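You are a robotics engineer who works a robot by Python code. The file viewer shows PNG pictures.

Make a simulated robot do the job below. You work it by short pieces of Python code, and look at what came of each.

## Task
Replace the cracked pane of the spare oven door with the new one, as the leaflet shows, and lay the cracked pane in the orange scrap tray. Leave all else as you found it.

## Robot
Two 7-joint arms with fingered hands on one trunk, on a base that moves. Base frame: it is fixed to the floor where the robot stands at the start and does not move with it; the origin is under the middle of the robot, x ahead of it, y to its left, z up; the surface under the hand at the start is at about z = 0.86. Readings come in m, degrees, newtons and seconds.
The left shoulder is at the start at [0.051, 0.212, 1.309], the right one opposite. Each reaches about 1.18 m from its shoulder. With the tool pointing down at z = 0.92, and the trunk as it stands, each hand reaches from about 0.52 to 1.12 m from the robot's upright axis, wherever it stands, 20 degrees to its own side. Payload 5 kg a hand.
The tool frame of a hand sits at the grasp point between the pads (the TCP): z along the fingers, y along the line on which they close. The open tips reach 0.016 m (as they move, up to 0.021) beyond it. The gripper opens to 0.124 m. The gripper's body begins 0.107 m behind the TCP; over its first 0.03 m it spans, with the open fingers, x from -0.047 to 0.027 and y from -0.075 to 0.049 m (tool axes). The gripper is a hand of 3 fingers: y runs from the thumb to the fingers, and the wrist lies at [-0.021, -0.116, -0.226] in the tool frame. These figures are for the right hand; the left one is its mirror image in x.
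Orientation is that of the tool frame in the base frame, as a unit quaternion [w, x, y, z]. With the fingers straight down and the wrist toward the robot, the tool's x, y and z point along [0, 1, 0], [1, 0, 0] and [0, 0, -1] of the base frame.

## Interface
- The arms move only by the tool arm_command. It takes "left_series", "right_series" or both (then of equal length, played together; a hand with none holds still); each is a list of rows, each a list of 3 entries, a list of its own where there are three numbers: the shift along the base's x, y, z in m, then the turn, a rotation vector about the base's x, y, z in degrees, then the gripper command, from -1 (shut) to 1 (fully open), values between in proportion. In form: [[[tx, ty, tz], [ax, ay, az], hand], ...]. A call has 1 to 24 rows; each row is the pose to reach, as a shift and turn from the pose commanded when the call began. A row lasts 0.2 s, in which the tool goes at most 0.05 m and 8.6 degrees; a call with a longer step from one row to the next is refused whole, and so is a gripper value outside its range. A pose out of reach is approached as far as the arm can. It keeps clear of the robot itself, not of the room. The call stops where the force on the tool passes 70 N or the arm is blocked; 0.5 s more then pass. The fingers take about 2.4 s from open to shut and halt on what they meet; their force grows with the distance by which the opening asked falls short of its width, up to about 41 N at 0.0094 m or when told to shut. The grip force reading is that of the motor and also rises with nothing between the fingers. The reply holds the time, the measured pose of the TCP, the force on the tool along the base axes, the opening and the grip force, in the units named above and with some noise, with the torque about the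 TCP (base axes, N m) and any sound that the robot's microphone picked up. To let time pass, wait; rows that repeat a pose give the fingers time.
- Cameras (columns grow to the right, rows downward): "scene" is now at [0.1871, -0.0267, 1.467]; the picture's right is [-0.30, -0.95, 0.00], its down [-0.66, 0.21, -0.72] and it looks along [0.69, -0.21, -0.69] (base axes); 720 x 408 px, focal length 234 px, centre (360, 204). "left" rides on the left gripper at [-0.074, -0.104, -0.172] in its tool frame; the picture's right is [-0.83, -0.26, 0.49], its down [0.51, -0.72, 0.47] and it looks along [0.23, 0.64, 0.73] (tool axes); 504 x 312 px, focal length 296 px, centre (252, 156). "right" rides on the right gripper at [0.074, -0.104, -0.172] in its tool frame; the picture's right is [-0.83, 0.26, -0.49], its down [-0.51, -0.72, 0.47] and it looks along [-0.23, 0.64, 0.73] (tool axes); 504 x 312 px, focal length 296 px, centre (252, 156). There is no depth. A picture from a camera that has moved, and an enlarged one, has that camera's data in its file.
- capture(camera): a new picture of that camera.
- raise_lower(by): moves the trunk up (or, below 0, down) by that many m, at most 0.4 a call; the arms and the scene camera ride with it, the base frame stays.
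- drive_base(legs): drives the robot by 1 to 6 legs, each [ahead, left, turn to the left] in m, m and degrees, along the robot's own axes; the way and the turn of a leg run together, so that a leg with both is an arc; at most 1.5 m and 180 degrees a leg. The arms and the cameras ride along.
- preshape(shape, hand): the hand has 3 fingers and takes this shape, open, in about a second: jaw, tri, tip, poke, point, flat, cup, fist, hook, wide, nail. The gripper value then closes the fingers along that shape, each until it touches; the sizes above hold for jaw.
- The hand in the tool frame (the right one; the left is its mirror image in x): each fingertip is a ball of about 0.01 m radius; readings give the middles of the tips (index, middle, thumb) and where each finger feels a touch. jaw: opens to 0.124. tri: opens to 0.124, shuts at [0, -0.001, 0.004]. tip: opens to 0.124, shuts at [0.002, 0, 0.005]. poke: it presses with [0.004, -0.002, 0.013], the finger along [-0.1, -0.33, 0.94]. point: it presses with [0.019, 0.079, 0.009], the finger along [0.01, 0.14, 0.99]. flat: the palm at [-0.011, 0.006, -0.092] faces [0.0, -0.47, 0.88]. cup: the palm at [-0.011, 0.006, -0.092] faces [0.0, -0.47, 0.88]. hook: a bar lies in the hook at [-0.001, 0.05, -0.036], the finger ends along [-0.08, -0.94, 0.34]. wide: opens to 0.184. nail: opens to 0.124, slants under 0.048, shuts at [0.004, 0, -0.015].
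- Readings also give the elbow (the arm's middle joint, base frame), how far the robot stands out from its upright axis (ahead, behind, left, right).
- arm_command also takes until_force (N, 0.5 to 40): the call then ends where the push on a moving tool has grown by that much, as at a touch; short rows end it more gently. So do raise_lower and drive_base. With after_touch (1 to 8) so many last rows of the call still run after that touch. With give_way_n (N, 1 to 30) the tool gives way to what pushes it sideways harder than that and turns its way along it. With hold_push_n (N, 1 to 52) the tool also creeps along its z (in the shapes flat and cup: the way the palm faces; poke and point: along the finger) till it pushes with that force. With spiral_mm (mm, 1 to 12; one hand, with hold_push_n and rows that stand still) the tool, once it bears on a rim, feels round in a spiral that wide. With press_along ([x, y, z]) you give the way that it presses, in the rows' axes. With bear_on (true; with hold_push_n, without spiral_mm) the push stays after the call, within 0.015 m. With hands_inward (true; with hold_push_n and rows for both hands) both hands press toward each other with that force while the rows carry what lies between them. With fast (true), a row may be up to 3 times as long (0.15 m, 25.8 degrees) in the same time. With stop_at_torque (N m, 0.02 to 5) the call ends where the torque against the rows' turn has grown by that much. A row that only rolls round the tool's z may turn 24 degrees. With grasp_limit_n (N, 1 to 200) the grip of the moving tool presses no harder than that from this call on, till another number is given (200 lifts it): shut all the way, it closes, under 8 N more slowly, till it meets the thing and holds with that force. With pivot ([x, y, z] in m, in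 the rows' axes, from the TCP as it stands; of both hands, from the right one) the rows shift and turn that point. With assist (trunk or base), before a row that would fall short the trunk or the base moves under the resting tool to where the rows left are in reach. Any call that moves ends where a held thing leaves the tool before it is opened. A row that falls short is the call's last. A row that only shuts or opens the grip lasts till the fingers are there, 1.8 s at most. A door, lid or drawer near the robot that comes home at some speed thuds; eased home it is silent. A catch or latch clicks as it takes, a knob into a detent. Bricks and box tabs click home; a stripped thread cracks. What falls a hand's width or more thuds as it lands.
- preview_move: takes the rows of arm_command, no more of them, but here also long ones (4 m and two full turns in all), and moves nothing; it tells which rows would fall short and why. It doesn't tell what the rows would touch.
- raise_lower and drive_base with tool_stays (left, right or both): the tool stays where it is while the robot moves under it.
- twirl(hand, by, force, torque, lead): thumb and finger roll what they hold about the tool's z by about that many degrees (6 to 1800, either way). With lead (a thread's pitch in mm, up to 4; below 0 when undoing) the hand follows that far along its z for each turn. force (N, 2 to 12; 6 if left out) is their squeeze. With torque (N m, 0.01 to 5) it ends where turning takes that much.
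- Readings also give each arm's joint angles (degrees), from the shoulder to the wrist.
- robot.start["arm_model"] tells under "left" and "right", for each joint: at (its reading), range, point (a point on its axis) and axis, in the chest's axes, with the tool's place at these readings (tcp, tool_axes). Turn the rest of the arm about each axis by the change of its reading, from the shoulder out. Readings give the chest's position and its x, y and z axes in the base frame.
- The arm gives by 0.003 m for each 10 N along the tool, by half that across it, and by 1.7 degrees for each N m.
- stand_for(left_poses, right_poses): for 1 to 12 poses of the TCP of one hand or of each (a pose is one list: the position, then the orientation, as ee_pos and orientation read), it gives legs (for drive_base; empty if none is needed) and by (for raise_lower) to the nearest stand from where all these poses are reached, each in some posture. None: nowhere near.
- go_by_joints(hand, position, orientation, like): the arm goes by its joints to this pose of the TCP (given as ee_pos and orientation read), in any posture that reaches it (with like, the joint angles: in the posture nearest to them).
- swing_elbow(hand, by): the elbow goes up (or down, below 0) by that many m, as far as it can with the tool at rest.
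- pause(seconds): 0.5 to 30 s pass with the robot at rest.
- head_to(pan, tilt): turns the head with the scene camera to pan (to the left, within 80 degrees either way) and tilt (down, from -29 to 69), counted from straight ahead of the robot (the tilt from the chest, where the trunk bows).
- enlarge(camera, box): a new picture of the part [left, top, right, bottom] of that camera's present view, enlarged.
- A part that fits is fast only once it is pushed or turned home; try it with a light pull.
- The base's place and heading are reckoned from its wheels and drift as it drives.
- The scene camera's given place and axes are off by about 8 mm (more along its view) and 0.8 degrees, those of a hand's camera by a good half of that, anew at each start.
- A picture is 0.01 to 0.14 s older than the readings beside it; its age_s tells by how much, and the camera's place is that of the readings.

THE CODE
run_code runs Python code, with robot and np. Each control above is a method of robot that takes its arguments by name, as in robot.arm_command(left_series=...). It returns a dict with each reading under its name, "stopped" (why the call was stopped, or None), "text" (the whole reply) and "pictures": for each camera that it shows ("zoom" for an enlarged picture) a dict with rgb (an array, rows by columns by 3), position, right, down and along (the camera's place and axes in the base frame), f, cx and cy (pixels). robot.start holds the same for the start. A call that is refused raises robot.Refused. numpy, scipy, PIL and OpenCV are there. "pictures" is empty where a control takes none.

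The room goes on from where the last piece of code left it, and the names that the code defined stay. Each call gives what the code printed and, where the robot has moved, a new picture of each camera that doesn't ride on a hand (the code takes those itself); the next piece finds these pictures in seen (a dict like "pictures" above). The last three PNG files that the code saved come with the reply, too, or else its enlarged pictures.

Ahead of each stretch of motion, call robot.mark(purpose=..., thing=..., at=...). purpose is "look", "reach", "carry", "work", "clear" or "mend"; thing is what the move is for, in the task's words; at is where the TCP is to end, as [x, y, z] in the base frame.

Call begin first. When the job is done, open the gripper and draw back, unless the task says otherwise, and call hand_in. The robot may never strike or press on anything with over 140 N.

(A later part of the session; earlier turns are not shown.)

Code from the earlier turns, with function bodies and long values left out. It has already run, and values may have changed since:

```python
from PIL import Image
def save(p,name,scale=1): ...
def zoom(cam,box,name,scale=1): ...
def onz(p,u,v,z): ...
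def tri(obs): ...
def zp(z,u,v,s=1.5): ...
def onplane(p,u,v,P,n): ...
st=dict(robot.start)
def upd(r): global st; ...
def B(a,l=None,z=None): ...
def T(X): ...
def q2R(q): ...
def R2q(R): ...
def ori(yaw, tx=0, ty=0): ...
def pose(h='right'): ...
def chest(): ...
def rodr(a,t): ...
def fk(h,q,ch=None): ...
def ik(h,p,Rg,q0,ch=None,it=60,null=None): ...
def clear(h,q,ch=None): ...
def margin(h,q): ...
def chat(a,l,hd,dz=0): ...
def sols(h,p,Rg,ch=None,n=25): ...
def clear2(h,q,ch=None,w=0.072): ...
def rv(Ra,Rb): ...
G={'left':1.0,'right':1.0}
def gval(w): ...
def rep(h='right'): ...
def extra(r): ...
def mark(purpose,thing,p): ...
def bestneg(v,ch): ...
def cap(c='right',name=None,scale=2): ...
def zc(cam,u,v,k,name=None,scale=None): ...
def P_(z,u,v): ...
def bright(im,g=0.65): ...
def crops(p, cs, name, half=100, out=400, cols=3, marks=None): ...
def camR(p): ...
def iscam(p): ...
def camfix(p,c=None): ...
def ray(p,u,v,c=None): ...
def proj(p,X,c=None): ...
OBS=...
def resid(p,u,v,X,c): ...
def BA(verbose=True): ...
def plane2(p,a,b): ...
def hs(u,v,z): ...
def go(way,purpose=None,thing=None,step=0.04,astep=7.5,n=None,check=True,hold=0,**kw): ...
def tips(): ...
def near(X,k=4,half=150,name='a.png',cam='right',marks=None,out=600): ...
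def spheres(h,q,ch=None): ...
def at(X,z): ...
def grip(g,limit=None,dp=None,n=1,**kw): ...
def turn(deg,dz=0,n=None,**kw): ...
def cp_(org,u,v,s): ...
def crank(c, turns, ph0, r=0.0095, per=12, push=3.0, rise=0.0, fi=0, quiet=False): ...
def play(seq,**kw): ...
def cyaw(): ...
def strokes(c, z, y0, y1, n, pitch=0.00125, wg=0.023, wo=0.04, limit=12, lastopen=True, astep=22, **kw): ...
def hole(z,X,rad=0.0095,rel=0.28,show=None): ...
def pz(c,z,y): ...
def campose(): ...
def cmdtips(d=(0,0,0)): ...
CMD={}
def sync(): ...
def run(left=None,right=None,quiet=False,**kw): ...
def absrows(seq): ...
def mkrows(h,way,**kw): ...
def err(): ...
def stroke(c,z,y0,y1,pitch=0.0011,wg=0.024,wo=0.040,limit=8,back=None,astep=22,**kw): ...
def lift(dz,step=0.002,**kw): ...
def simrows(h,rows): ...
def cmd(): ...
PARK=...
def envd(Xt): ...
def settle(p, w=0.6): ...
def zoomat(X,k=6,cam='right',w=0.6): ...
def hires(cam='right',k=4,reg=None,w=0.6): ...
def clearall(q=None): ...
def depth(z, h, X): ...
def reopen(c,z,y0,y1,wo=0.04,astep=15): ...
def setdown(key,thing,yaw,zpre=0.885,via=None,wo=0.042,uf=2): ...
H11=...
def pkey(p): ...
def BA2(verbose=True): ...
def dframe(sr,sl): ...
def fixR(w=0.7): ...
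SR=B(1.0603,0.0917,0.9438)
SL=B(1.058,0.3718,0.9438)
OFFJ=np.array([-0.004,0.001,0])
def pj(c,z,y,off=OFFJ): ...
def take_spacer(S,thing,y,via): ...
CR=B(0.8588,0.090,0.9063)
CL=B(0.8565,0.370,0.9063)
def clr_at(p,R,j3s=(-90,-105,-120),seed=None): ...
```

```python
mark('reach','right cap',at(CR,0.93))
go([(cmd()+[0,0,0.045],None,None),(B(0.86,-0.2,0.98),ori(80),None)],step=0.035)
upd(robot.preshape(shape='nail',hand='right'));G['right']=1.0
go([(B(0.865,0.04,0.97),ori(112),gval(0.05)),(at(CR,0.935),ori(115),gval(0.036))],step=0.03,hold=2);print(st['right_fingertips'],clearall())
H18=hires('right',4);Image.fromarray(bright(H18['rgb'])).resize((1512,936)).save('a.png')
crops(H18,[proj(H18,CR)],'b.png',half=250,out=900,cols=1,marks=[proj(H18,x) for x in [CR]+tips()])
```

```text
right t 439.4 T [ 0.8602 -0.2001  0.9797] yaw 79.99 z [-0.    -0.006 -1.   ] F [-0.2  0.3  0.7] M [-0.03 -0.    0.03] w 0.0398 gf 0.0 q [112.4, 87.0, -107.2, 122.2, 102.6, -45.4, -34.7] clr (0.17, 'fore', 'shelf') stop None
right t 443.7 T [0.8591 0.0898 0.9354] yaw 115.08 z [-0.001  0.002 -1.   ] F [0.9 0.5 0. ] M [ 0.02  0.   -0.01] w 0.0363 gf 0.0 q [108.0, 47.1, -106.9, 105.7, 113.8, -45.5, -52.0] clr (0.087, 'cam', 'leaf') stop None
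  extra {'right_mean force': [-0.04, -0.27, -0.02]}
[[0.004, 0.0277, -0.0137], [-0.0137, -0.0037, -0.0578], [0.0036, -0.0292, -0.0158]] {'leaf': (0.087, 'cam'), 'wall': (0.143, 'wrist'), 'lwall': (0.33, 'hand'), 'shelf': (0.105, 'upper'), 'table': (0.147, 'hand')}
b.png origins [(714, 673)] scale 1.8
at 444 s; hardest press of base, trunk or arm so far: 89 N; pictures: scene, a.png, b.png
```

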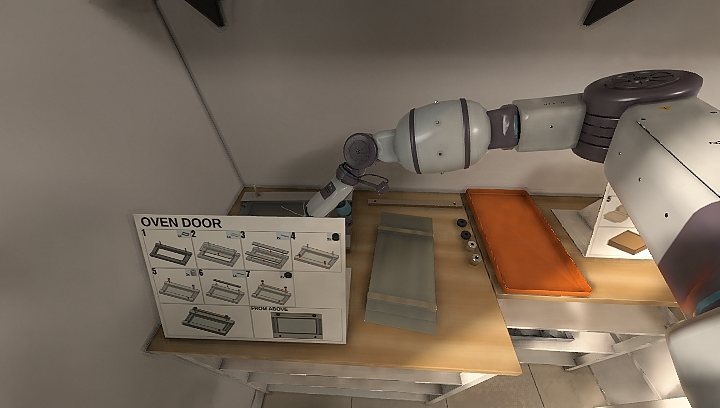

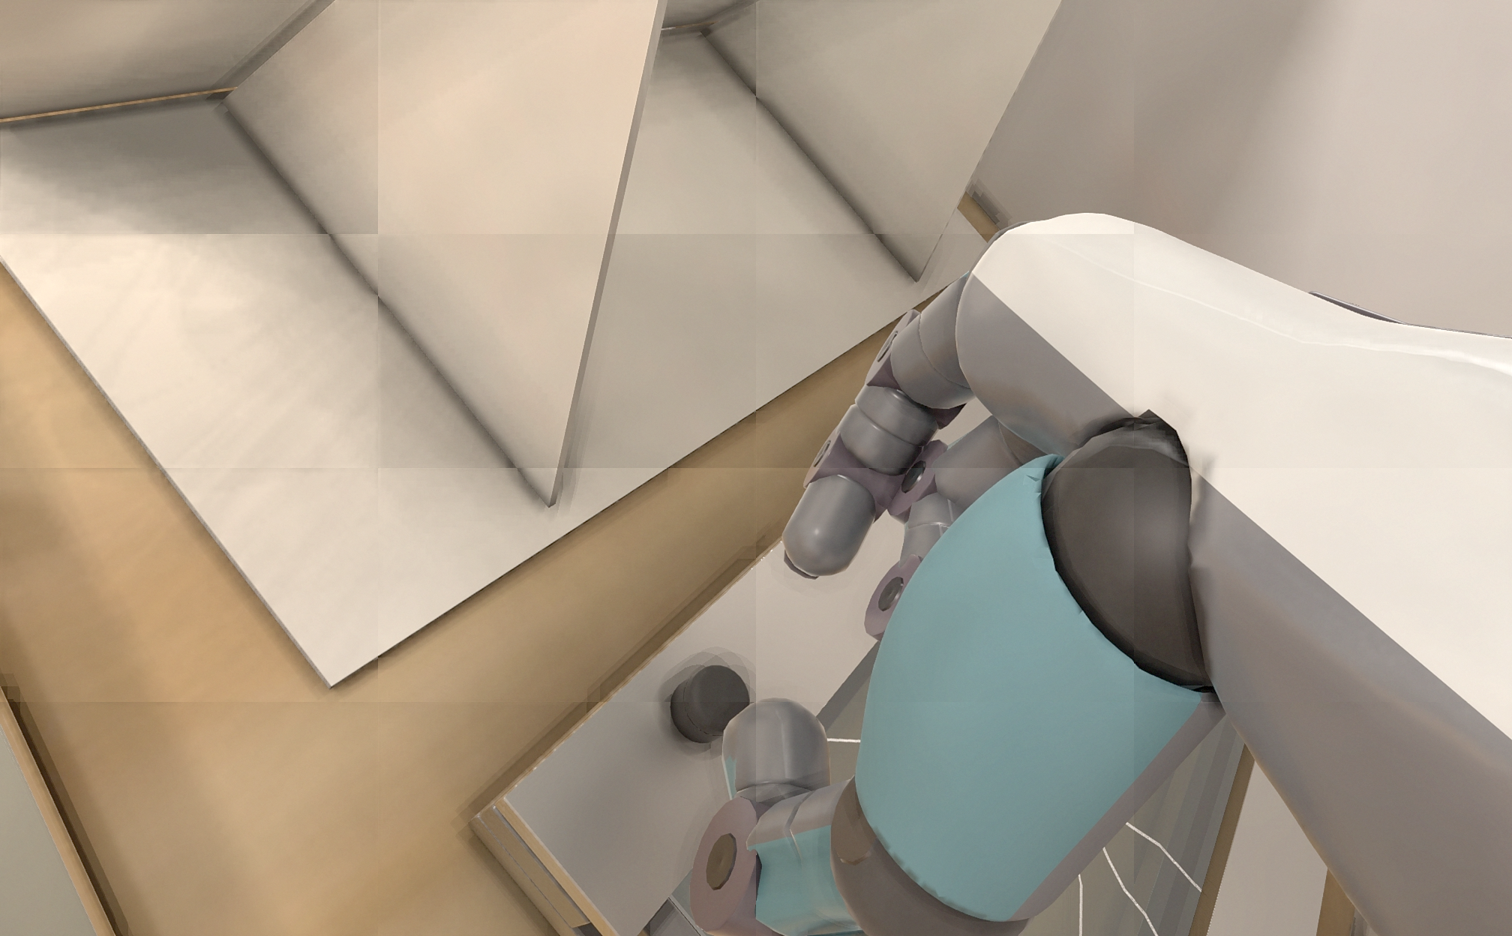

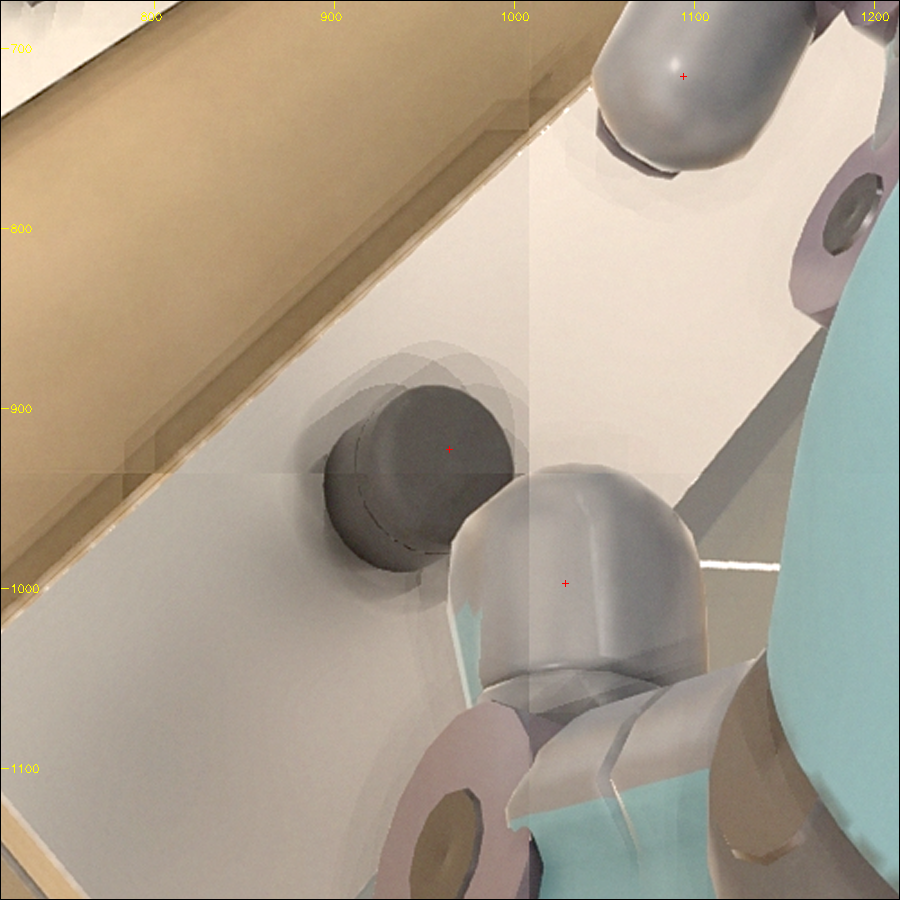

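```python
CR=onz(H18,959,930,0.9063);print(T(CR))
OBS['capR2']=[(H18,959,930),(H11,153,1005)]
OFFN=np.array([0.0038,-0.0007,0])
go([(pj(CR,0.90,115,OFFN),ori(115),gval(0.03))],'reach','right cap',step=0.012)
lift(-0.014,step=0.002,until_force=2)
mark('work','right cap',cmd()+[0,0,0.02])
run(right=[[[0.,0.,0.],[0.,0.,0.],-1.0]]*2,hold_push_n=3,grasp_limit_n=25);print(st['right_fingertips'])
z=zoomat(CR,k=4);Image.fromarray(bright(z['rgb'])).resize((1008,624)).save('a.png')
lift(0.008,step=0.001,until_force=10)
z=zoomat(CR,k=4);Image.fromarray(bright(z['rgb'])).resize((1008,624)).save('b.png')
```

```text
[0.8592 0.0881 0.9063]
right t 445.0 T [0.8616 0.0894 0.9004] yaw 115.08 z [-0.003  0.001 -1.   ] F [-1.4 -0.3 -1. ] M [-0.01 -0.02 -0.02] w 0.0291 gf 0.0 q [105.8, 46.0, -108.0, 103.6, 113.5, -43.6, -54.1] clr (0.097, 'cam', 'leaf') stop None
right t 447.2 T [0.8614 0.0914 0.888 ] yaw 114.97 z [-0.002  0.001 -1.   ] F [-0.1 -0.3  0.5] M [ 0.03  0.04 -0.02] w 0.0291 gf 0.1 q [104.6, 45.8, -107.9, 103.1, 112.9, -42.9, -54.4] clr (0.101, 'hand', 'table') stop stopped in row 7 (right hand): the force on the tool changed by as much as was asked; the commanded pose now lies on the row's line, as far along as the tool got
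  extra {'right_touch': [[0.01, 0.0193, -0.0036], None, None], 'stopped in row 7 (right hand)': "the force on the tool changed by as much as was asked; the commanded pose now lies on the row's line, as far along as the tool got"}
right t 449.6 T [0.8616 0.0913 0.8863] yaw 115.08 z [-0.006  0.005 -1.   ] F [0.7 1.6 2.5] M [0.1  0.07 0.04] w 0.0116 gf 25.2 q [104.4, 45.8, -107.8, 103.1, 113.0, -42.9, -54.6] clr (0.1, 'hand', 'table') stop None
  extra {'right_mean force': [0.13, 1.5, 2.43], 'right_touch': [[0.0021, 0.0084, -0.0093], None, [0.0026, -0.0099, -0.016]]}
[[0.0061, 0.0145, -0.0148], [-0.0137, -0.0045, -0.07], [0.0028, -0.0177, -0.0168]]
right t 451.5 T [0.861  0.091  0.8942] yaw 114.84 z [-0.001  0.004 -1.   ] F [-1.2  0.5  0.9] M [-0.    0.01  0.02] w 0.01 gf 24.9 q [104.8, 45.9, -107.6, 103.4, 112.8, -43.4, -54.0] clr (0.098, 'cam', 'leaf') stop None
  extra {'right_touch': [[0.0033, 0.0074, -0.0114], None, [0.0018, -0.0086, -0.0131]], 'heard': 'pop'}
at 452 s; hardest press of base, trunk or arm so far: 89 N; pictures: scene, a.png, b.png
```

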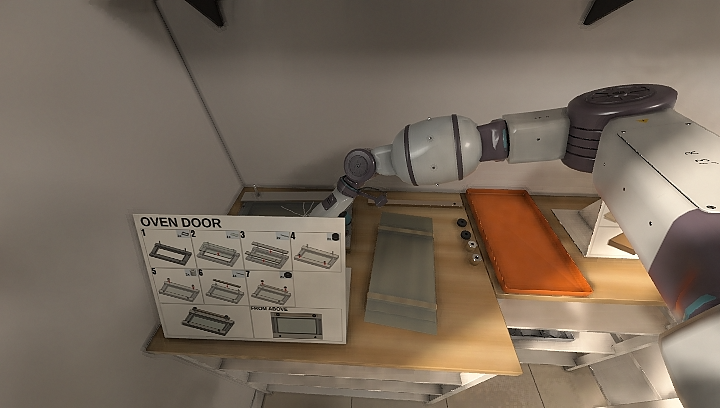

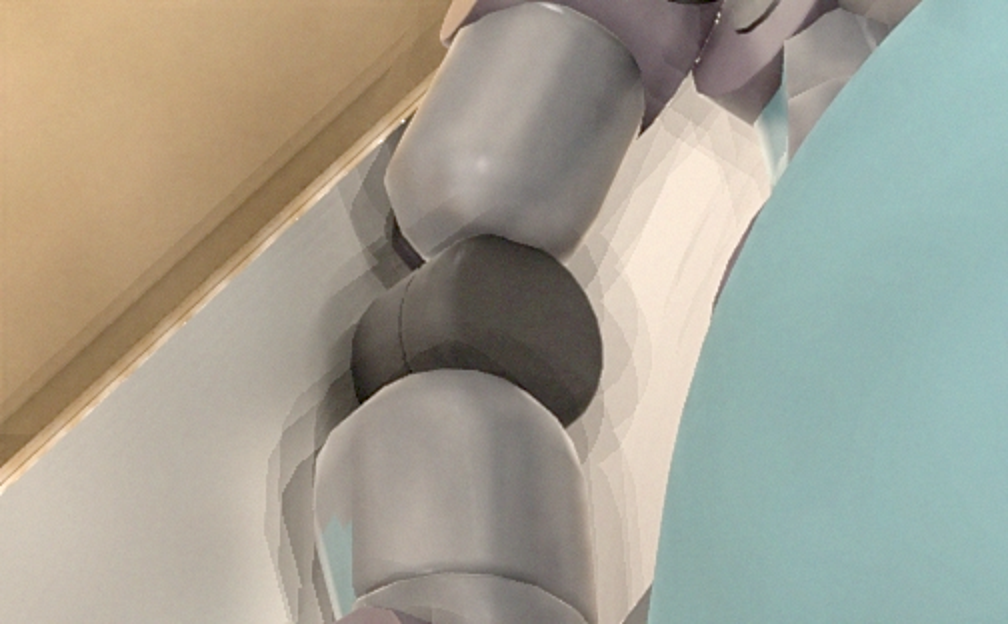

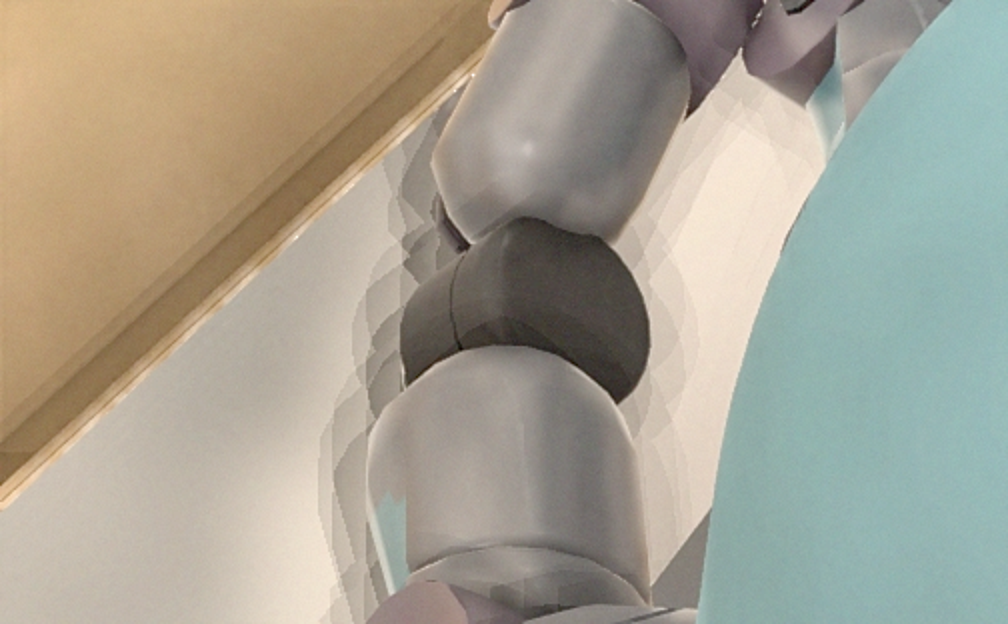

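```python
PARK['capR']=B(0.84,-0.268,0);PARK['capL']=B(0.66,-0.262,0)
mark('carry','right cap',at(PARK['capR'],0.86))
run(right=[[[0.,0.,0.004*(i+1)],[0.,0.,0.],-1.0] for i in range(5)],grasp_limit_n=14,until_force=5)
H19=hires('right',4,[150,150,330,312]);crops(H19,[proj(H19,CR)],'a.png',half=250,out=800,cols=1,marks=[proj(H19,x) for x in [CR]+tips()])
def setdownN(key,thing,yaw,via):
    P=pj(PARK[key],0,yaw,OFFN)
    go(via+[(at(P,0.935),ori(yaw),None),(at(P,0.868),ori(yaw),None)],'carry',thing,step=0.04)
    lift(-0.018,step=0.002,until_force=2)
    mark('clear',thing,cmd()+[0,0,0.05]);grip(gval(0.032),quiet=True)
if st['right_grip_width']>0.006:
    setdownN('capR','right cap',140,[(cmd()+B(0,-0.03,0.025),None,None)])
    go([(cmd()+[0,0,0.035],None,None)],step=0.02)
    H20=near([at(PARK['capR'],0.873)],k=4,half=250,out=800,name='b.png')
```

```text
right t 452.9 T [0.8623 0.0898 0.9139] yaw 114.84 z [-0.001  0.004 -1.   ] F [ 0.2  0.3 -0.5] M [-0.01  0.01 -0.01] w 0.0109 gf 14.0 q [106.0, 46.6, -106.6, 104.5, 112.9, -44.7, -52.9] clr (0.092, 'cam', 'leaf') stop None
  extra {'right_touch': [[0.0041, 0.0081, -0.0139], None, [0.0022, -0.0096, -0.016]]}
a.png origins [(754, 638)] scale 1.6
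right t 455.8 T [ 0.8401 -0.2652  0.8674] yaw 139.7 z [ 0.006  0.001 -1.   ] F [-0.5 -0.2  0.5] M [-0.03 -0.02  0.02] w 0.011 gf 14.0 q [102.8, 76.6, -109.4, 105.1, 120.6, -70.2, -105.3] clr (0.08, 'hand', 'table') stop None
  extra {'right_touch': [[0.0038, 0.0079, -0.0134], None, [0.0018, -0.0102, -0.0162]]}
right t 457.9 T [ 0.8424 -0.2638  0.8552] yaw 139.7 z [ 0.009  0.    -1.   ] F [ 0.2  0.2 -0.6] M [-0.01 -0.04 -0.01] w 0.0116 gf 13.9 q [101.5, 76.0, -109.3, 104.4, 120.3, -69.1, -105.8] clr (0.067, 'hand', 'table') stop stopped in row 8 (right hand): the force on the tool changed by as much as was asked; the commanded pose now lies on the row's line, as far along as the tool got
  extra {'right_touch': [[0.0032, 0.0072, -0.0131], None, [0.0035, -0.0102, -0.0158]], 'stopped in row 8 (right hand)': "the force on the tool changed by as much as was asked; the commanded pose now lies on the row's line, as far along as the tool got"}
right t 461.2 T [ 0.8414 -0.2649  0.8888] yaw 139.7 z [ 0.009  0.    -1.   ] F [0.1 0.  0.3] M [ 0.02 -0.03  0.01] w 0.0323 gf 0.1 q [103.2, 77.8, -107.1, 106.3, 120.5, -72.3, -103.7] clr (0.101, 'hand', 'table') stop None
b.png origins [(724, 647)] scale 1.6
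at 461 s; hardest press of base, trunk or arm so far: 89 N; pictures: scene, a.png, b.png
```

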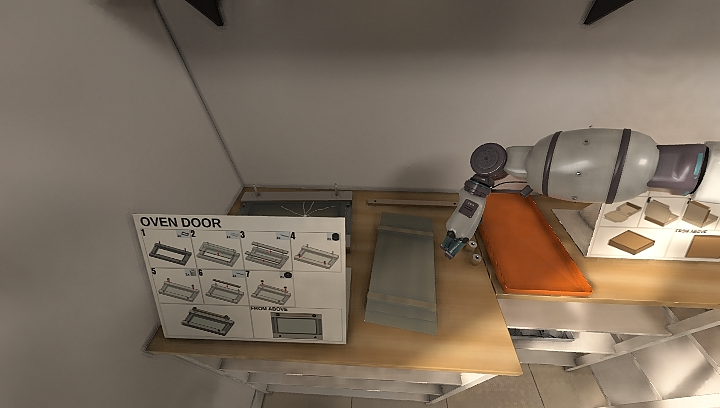

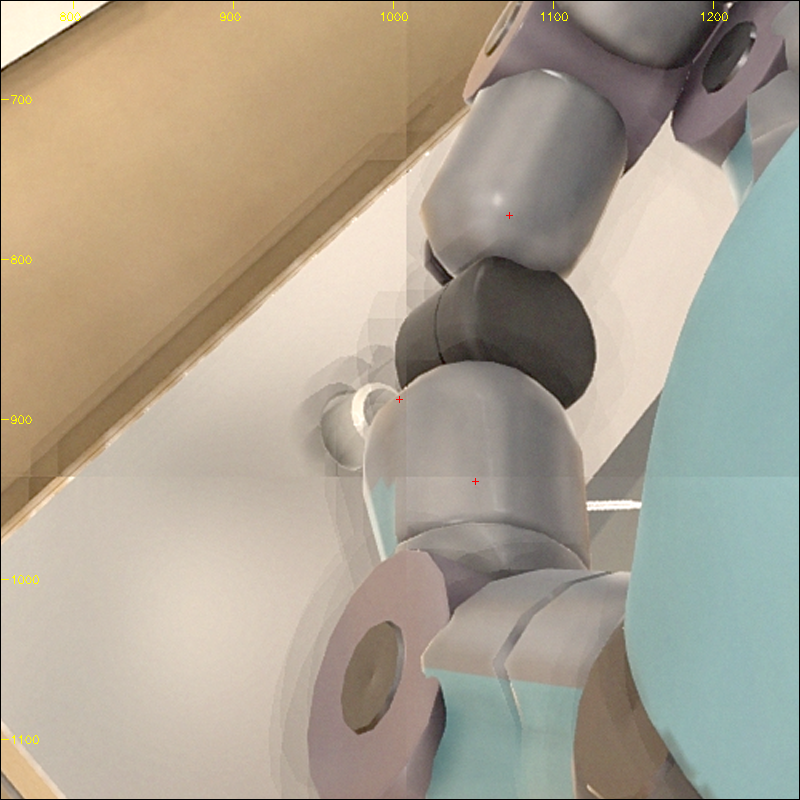

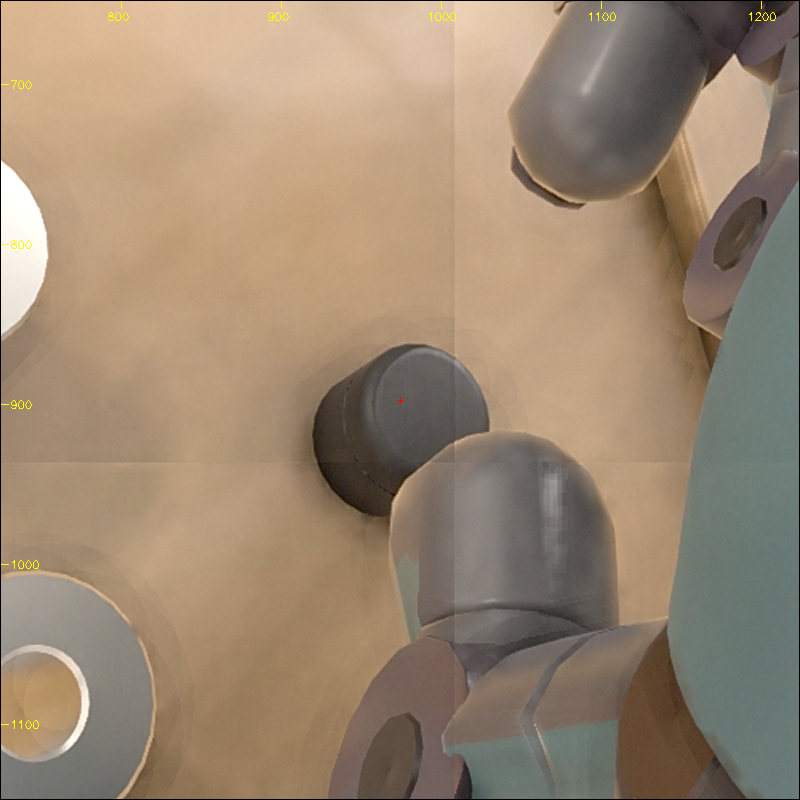

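```python
PARK['capR']=onz(H20,991,901,0.8735);print(T(PARK['capR']))
CL=B(0.8565,0.3682,0.9063)
way=[(cmd()+B(0.01,0.02,0.05),None,None),(B(0.89,-0.05,0.97),ori(128),None),(B(0.88,0.28,0.965),ori(120),None),(pj(CL,0.93,120,OFFN),ori(120),gval(0.034))]
print(simrows('right',mkrows('right',way)))
r=go(way,'reach','left cap',step=0.04,check=0.025);print(clearall())
H21=near([CL],k=4,half=250,out=900,name='b.png',marks=[CL]+tips())
```

```text
[ 0.8416 -0.265   0.8735]
(((0.049, 'hand', 'lwall'), 36, np.float64(0.0)), 36, np.float64(0.0), array([ 105.,   13., -103.,   76.,  119.,  -48.,  -52.]))
right t 465.4 T [0.8592 0.3698 0.9294] yaw 120.19 z [-0.002 -0.005 -1.   ] F [ 0.   0.  -0.1] M [-0.01 -0.02 -0.04] w 0.0332 gf 0.1 q [105.7, 13.2, -103.5, 75.8, 119.2, -48.5, -52.3] clr (0.049, 'hand', 'lwall') stop None
{'leaf': (0.074, 'cam'), 'wall': (0.144, 'wrist'), 'lwall': (0.049, 'hand'), 'shelf': (0.118, 'upper'), 'table': (0.142, 'hand')}
b.png origins [(712, 659)] scale 1.8
at 465 s; hardest press of base, trunk or arm so far: 89 N; pictures: scene, b.png
```

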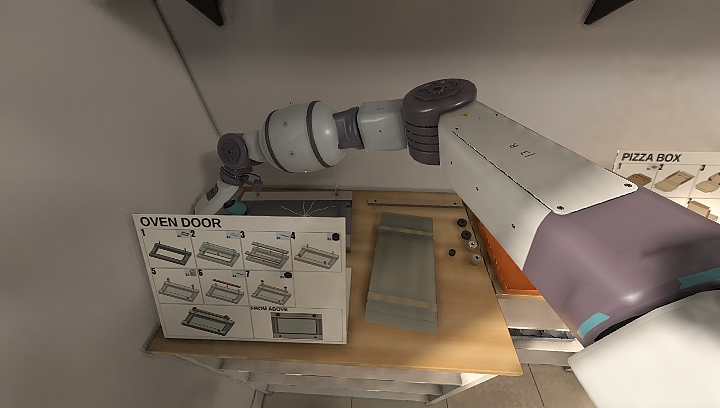

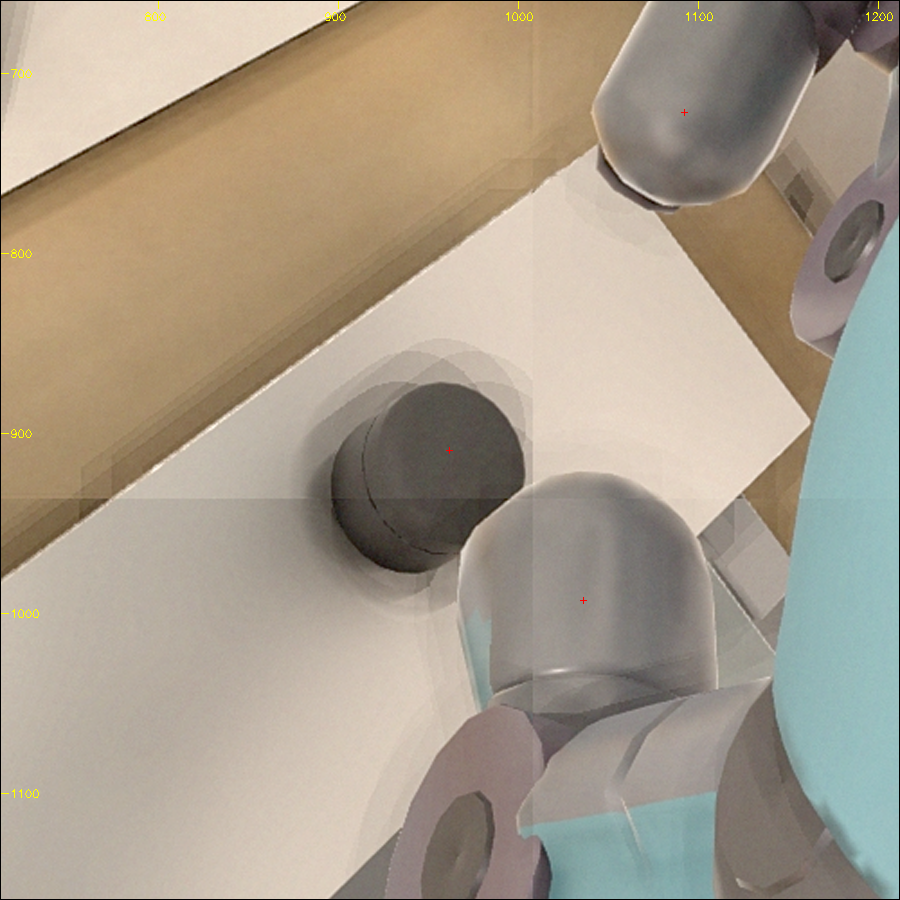

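```python
CL=onz(H21,963,914,0.9063);print(T(CL))
go([(pj(CL,0.896,120,OFFN),ori(120),gval(0.03))],'reach','left cap',step=0.012)
lift(-0.011,step=0.002,until_force=2)
mark('work','left cap',cmd()+[0,0,0.02])
run(right=[[[0.,0.,0.],[0.,0.,0.],-1.0]]*2,hold_push_n=3,grasp_limit_n=22);print(st['right_fingertips'])
lift(0.009,step=0.0015,until_force=10)
if not st['stopped'] and st['right_grip_width']>0.006:
    mark('carry','left cap',at(PARK['capL'],0.86))
    run(right=[[[0.,0.,0.005*(i+1)],[0.,0.,0.],-1.0] for i in range(5)],grasp_limit_n=14,until_force=5)
H22=hires('right',4,[150,150,330,312]);crops(H22,[proj(H22,CL)],'a.png',half=250,out=800,cols=1,marks=[proj(H22,x) for x in [CL]+tips()])
```

```text
[0.8573 0.3678 0.9063]
right t 466.5 T [0.8607 0.3693 0.8958] yaw 120.42 z [-0.001 -0.003 -1.   ] F [-0.2 -0.1 -0.5] M [0.03 0.02 0.04] w 0.0297 gf 0.2 q [103.2, 12.7, -104.1, 74.0, 118.8, -47.3, -54.4] clr (0.05, 'hand', 'lwall') stop None
right t 468.3 T [0.8596 0.37   0.8877] yaw 120.42 z [-0.004 -0.001 -1.   ] F [-0.5 -0.6  0.2] M [-0.01  0.01  0.01] w 0.0307 gf 0.1 q [102.5, 12.5, -104.0, 73.6, 118.3, -47.1, -54.6] clr (0.05, 'hand', 'lwall') stop stopped in row 6 (right hand): the force on the tool changed by as much as was asked; the commanded pose now lies on the row's line, as far along as the tool got
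  extra {'right_touch': [[0.0086, 0.0193, -0.0039], None, None], 'stopped in row 6 (right hand)': "the force on the tool changed by as much as was asked; the commanded pose now lies on the row's line, as far along as the tool got"}
right t 470.5 T [0.8597 0.3702 0.8867] yaw 120.19 z [ 0.  0. -1.] F [-1.8 -0.2  2.9] M [ 0.1   0.04 -0.03] w 0.0131 gf 21.7 q [102.2, 12.5, -103.8, 73.4, 118.2, -47.1, -54.7] clr (0.049, 'hand', 'lwall') stop None
  extra {'right_mean force': [-1.25, 0.77, 4.22], 'right_touch': [[0.0048, 0.0095, -0.0119], None, [0.0029, -0.0096, -0.0172]]}
[[0.0058, 0.0158, -0.0151], [-0.0128, -0.0048, -0.069], [0.0028, -0.016, -0.0169]]
right t 472.2 T [0.8608 0.3692 0.8944] yaw 120.19 z [ 0.001 -0.002 -1.   ] F [-1.1 -0.1  1.6] M [-0.02 -0.01  0.01] w 0.0117 gf 22.0 q [102.8, 12.8, -103.5, 74.1, 118.0, -47.4, -54.1] clr (0.049, 'hand', 'lwall') stop None
  extra {'right_touch': [[0.0029, 0.0088, -0.0119], None, [0.0017, -0.0077, -0.0147]], 'heard': 'pop'}
right t 473.8 T [0.859  0.37   0.9188] yaw 120.3 z [-0.001 -0.003 -1.   ] F [ 0.4  0.3 -0.2] M [ 0.03 -0.01 -0.02] w 0.0118 gf 14.2 q [104.6, 13.1, -103.4, 75.3, 118.7, -48.2, -52.9] clr (0.048, 'hand', 'lwall') stop None
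  extra {'right_touch': [[0.0031, 0.0088, -0.0106], None, [0.0028, -0.008, -0.0143]]}
a.png origins [(738, 644)] scale 1.6
at 474 s; hardest press of base, trunk or arm so far: 89 N; pictures: scene, a.png
```

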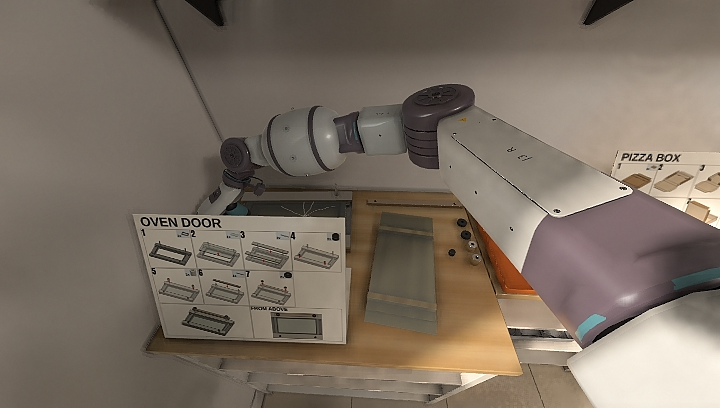

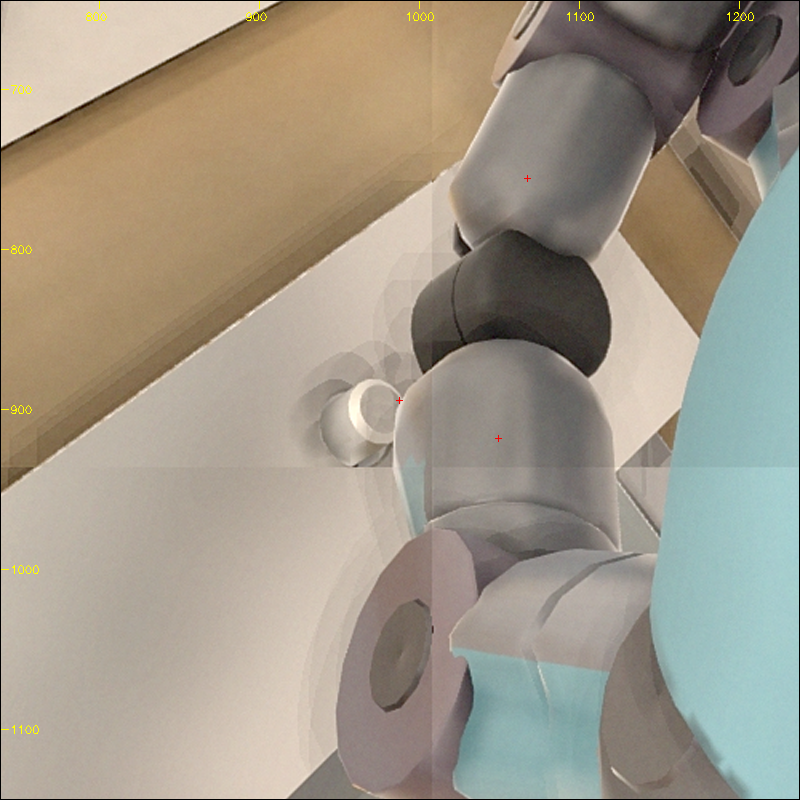

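```python
via=[(cmd()+B(0.02,-0.04,0.04),None,None),(B(0.89,-0.05,0.965),ori(120),None),(B(0.78,-0.22,0.955),ori(118),None)]
print(simrows('right',mkrows('right',via+[(at(PARK['capL'],0.87),ori(115),None)])))
setdownN('capL','left cap',115,via)
go([(cmd()+[0,0,0.035],None,None)],step=0.02)
H23=near([at(PARK['capL'],0.873)],k=4,half=250,out=800,name='b.png')
```

```text
(((0.063, 'hand', 'lwall'), 38, np.float64(0.0)), 12, np.float64(0.0), array([ 101.,   97., -116.,  132.,  106.,  -49.,  -78.]))
right t 478.7 T [ 0.6623 -0.2617  0.8703] yaw 114.97 z [-0.001 -0.002 -1.   ] F [-0.1  0.3  0.6] M [-0.   -0.06 -0.01] w 0.0113 gf 14.1 q [97.9, 96.9, -112.1, 132.8, 106.8, -48.8, -77.9] clr (0.081, 'hand', 'table') stop None
  extra {'right_touch': [[0.0036, 0.0089, -0.0112], None, [0.0032, -0.0089, -0.0142]]}
right t 480.8 T [ 0.6636 -0.2604  0.8564] yaw 114.97 z [-0.001 -0.002 -1.   ] F [-0.6 -0.3  0.6] M [ 0.03 -0.02  0.03] w 0.0114 gf 13.9 q [96.6, 95.8, -112.8, 132.0, 106.1, -46.9, -78.3] clr (0.069, 'hand', 'table') stop stopped in row 8 (right hand): the force on the tool changed by as much as was asked; the commanded pose now lies on the row's line, as far along as the tool got
  extra {'right_touch': [[0.0035, 0.0089, -0.0119], None, [0.003, -0.0088, -0.0149]], 'stopped in row 8 (right hand)': "the force on the tool changed by as much as was asked; the commanded pose now lies on the row's line, as far along as the tool got"}
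right t 483.3 T [ 0.6633 -0.2599  0.8901] yaw 114.97 z [ 0.001 -0.002 -1.   ] F [-0.1  0.6  0.3] M [-0.    0.02  0.  ] w 0.0317 gf 0.0 q [97.8, 98.3, -109.1, 134.3, 107.6, -51.0, -76.8] clr (0.104, 'hand', 'table') stop None
b.png origins [(726, 648)] scale 1.6
at 483 s; hardest press of base, trunk or arm so far: 89 N; pictures: scene, b.png
```

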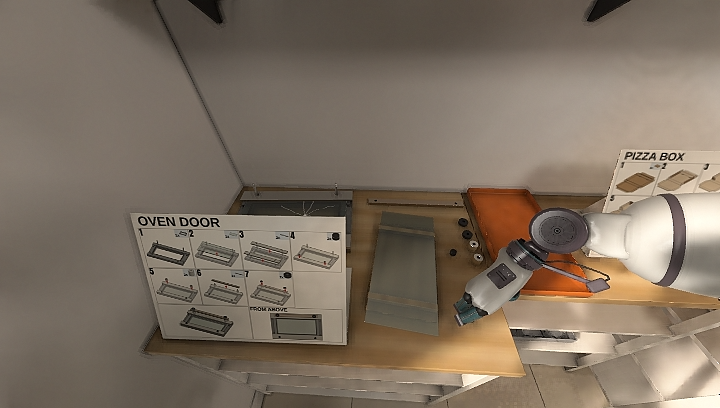

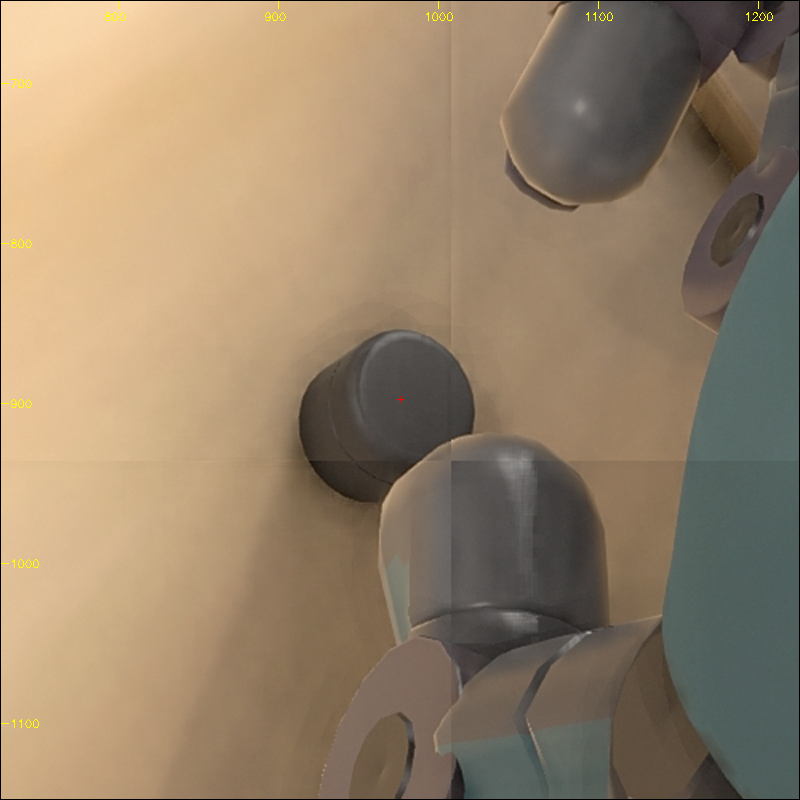

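```python
PARK['capL']=onz(H23,985,897,0.8735);print(T(PARK['capL']))
print('NR outer',T(onz(H18,497/0.75,797/0.75,0.8928)),'FL inner',T(onz(H21,*cp_((712,659),811,421,1.8),0.8928)),'outer pt',T(onz(H21,*cp_((712,659),300,365,1.8),0.8928)),'inner pt',T(onz(H18,820/0.75,715/0.75,0.8928)))
NS=B(0.8622,0.228,0.8985);yn=180.4
mark('reach','near strip',NS)
go([(cmd()+B(0.02,0,0.05),None,None),(B(0.80,-0.16,0.985),ori(135),None)],step=0.035)
upd(robot.preshape(shape='jaw',hand='right'));G['right']=1.0
way=[(B(0.87,0.0,0.98),ori(160),gval(0.07)),(B(0.865,0.19,0.965),ori(177),gval(0.06)),(at(NS,0.935),ori(yn),gval(0.058))]
print(simrows('right',mkrows('right',way)))
r=go(way,step=0.04,check=0.025);print(clearall(),err())
H24=hires('right',4);Image.fromarray(bright(H24['rgb'])).resize((1512,936)).save('a.png')
```

```text
[ 0.661  -0.2607  0.8735]
NR outer [0.8402 0.0334 0.8928] FL inner [0.8831 0.4234 0.8928] outer pt [0.8392 0.3673 0.8928] inner pt [0.8857 0.1191 0.8928]
right t 485.3 T [ 0.8009 -0.1598  0.9831] yaw 134.85 z [-0.005  0.002 -1.   ] F [-0.1  0.6 -0.3] M [ 0.01 -0.01  0.04] w 0.0316 gf 0.2 q [107.7, 75.5, -99.3, 118.9, 120.9, -70.9, -81.2] clr (0.146, 'fore', 'shelf') stop None
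(((0.08, 'hand', 'leaf'), 28, np.float64(0.0)), 26, np.float64(0.0), array([ 104.,   17.,  -98.,   74.,  123.,  -89., -107.]))
right t 489.2 T [0.8624 0.2294 0.9353] yaw -179.5 z [-0.003  0.003 -1.   ] F [-0.7 -0.3 -0.1] M [ 0.01 -0.02 -0.01] w 0.0572 gf 0.0 q [103.6, 16.6, -97.9, 73.8, 122.6, -88.7, -107.1] clr (0.091, 'hand', 'leaf') stop None
{'leaf': (0.091, 'hand'), 'wall': (0.103, 'wrist'), 'lwall': (0.169, 'wrist'), 'shelf': (0.139, 'upper'), 'table': (0.148, 'hand')} ('read', array([0.2, 1.4, 0.3]), array([0.15, 0.17, 0.1 ]), 'cam', array([ 0.3,  1.7, -0.8]), array([ 0.22,  0.04, -0.1 ]))
at 489 s; hardest press of base, trunk or arm so far: 89 N; pictures: scene, a.png
```

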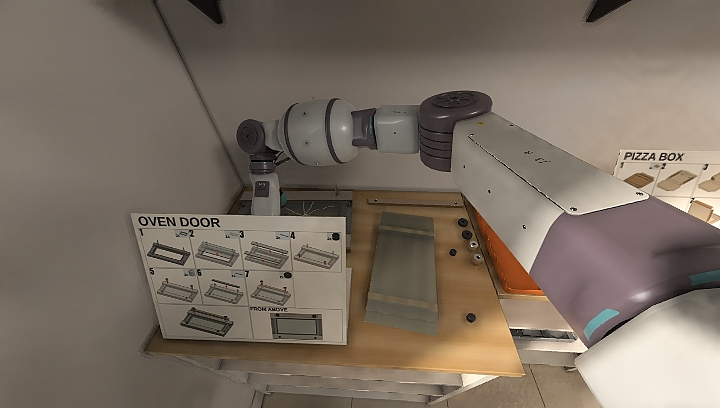

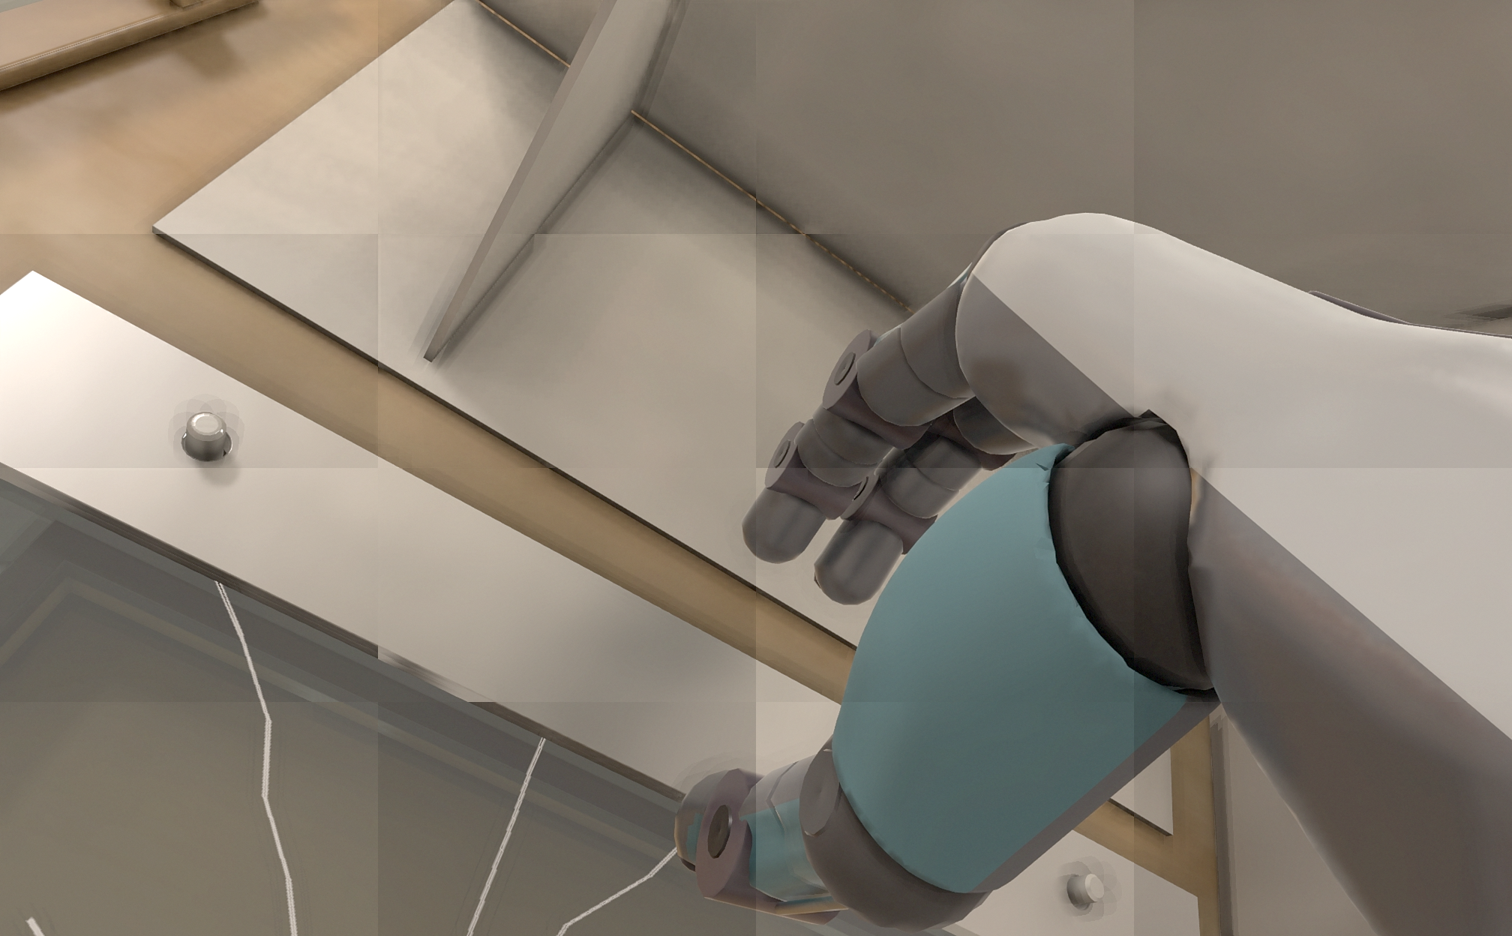

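```python
crops(H24,[(275,575),(1450,1185)],'b.png',half=60,cols=2)
def fixP(w=0.5):
    m=(pose()[0]+campose()[0])/2;p,Rc=CMD['right'];CMD['right']=(p+w*(m-p),Rc)
fixP();fixR()
go([(at(NS,0.905),ori(yn),gval(0.056))],'reach','near strip',step=0.012)
lift(-0.011,step=0.002,until_force=2)
print(T(cmd()))
mark('carry','near strip',cmd()+[0,0,0.03])
grip(-1,32,dp=[0,0,0.0007],n=2);print(st['right_fingertips'])
lift(0.016,step=0.002,until_force=9)
H25=hires('right',4,[0,80,440,312]);Image.fromarray(bright(H25['rgb'])).resize((1512,936)).save('a.png')
```

```text
b.png origins [(215, 515), (1390, 1125)] scale 3.3333333333333335
right t 490.6 T [0.8624 0.2283 0.9046] yaw -179.66 z [-0.002 -0.006 -1.   ] F [ 0.4 -0.3  0.2] M [-0.02  0.03  0.01] w 0.0565 gf 0.0 q [101.3, 16.0, -98.1, 72.3, 120.8, -88.1, -108.1] clr (0.085, 'fore', 'leaf') stop None
right t 492.0 T [0.8621 0.2289 0.8991] yaw -179.66 z [-0.002 -0.006 -1.   ] F [-0.6 -0.5  0. ] M [-0.    0.01  0.02] w 0.0565 gf 0.1 q [101.8, 16.0, -99.0, 72.5, 121.2, -87.4, -108.3] clr (0.086, 'fore', 'leaf') stop stopped in row 5 (right hand): the force on the tool changed by as much as was asked; the commanded pose now lies on the row's line, as far along as the tool got
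  extra {'stopped in row 5 (right hand)': "the force on the tool changed by as much as was asked; the commanded pose now lies on the row's line, as far along as the tool got"}
[0.8619 0.2272 0.8989]
right t 493.3 T [0.8621 0.2289 0.8993] yaw -179.66 z [-0.002 -0.006 -1.   ] F [-1.1  0.2  0.9] M [0.03 0.   0.01] w 0.04 gf 5.3 q [101.8, 16.0, -99.0, 72.5, 121.2, -87.5, -108.3] clr (0.086, 'fore', 'leaf') stop None
  extra {'right_touch': [[0.0087, 0.0205, 0.0077], [-0.0163, 0.0217, 0.0087], [-0.0001, -0.0243, 0.0079]]}
[[0.0077, 0.0282, 0.005], [-0.0155, 0.0291, 0.006], [-0.0003, -0.0312, 0.0039]]
right t 495.0 T [0.8607 0.2277 0.9096] yaw -179.66 z [-0.002 -0.006 -1.   ] F [ 0.3 -0.1 -0.1] M [ 0.03 -0.04  0.01] w 0.0228 gf 12.0 q [102.2, 16.3, -98.4, 73.0, 121.3, -88.0, -107.8] clr (0.089, 'fore', 'leaf') stop stopped in row 6 (right hand): the held thing left the tool; the commanded pose is now the measured one
  extra {'stopped in row 6 (right hand)': 'the held thing left the tool; the commanded pose is now the measured one'}
at 496 s; hardest press of base, trunk or arm so far: 89 N; pictures: scene, b.png, a.png
```

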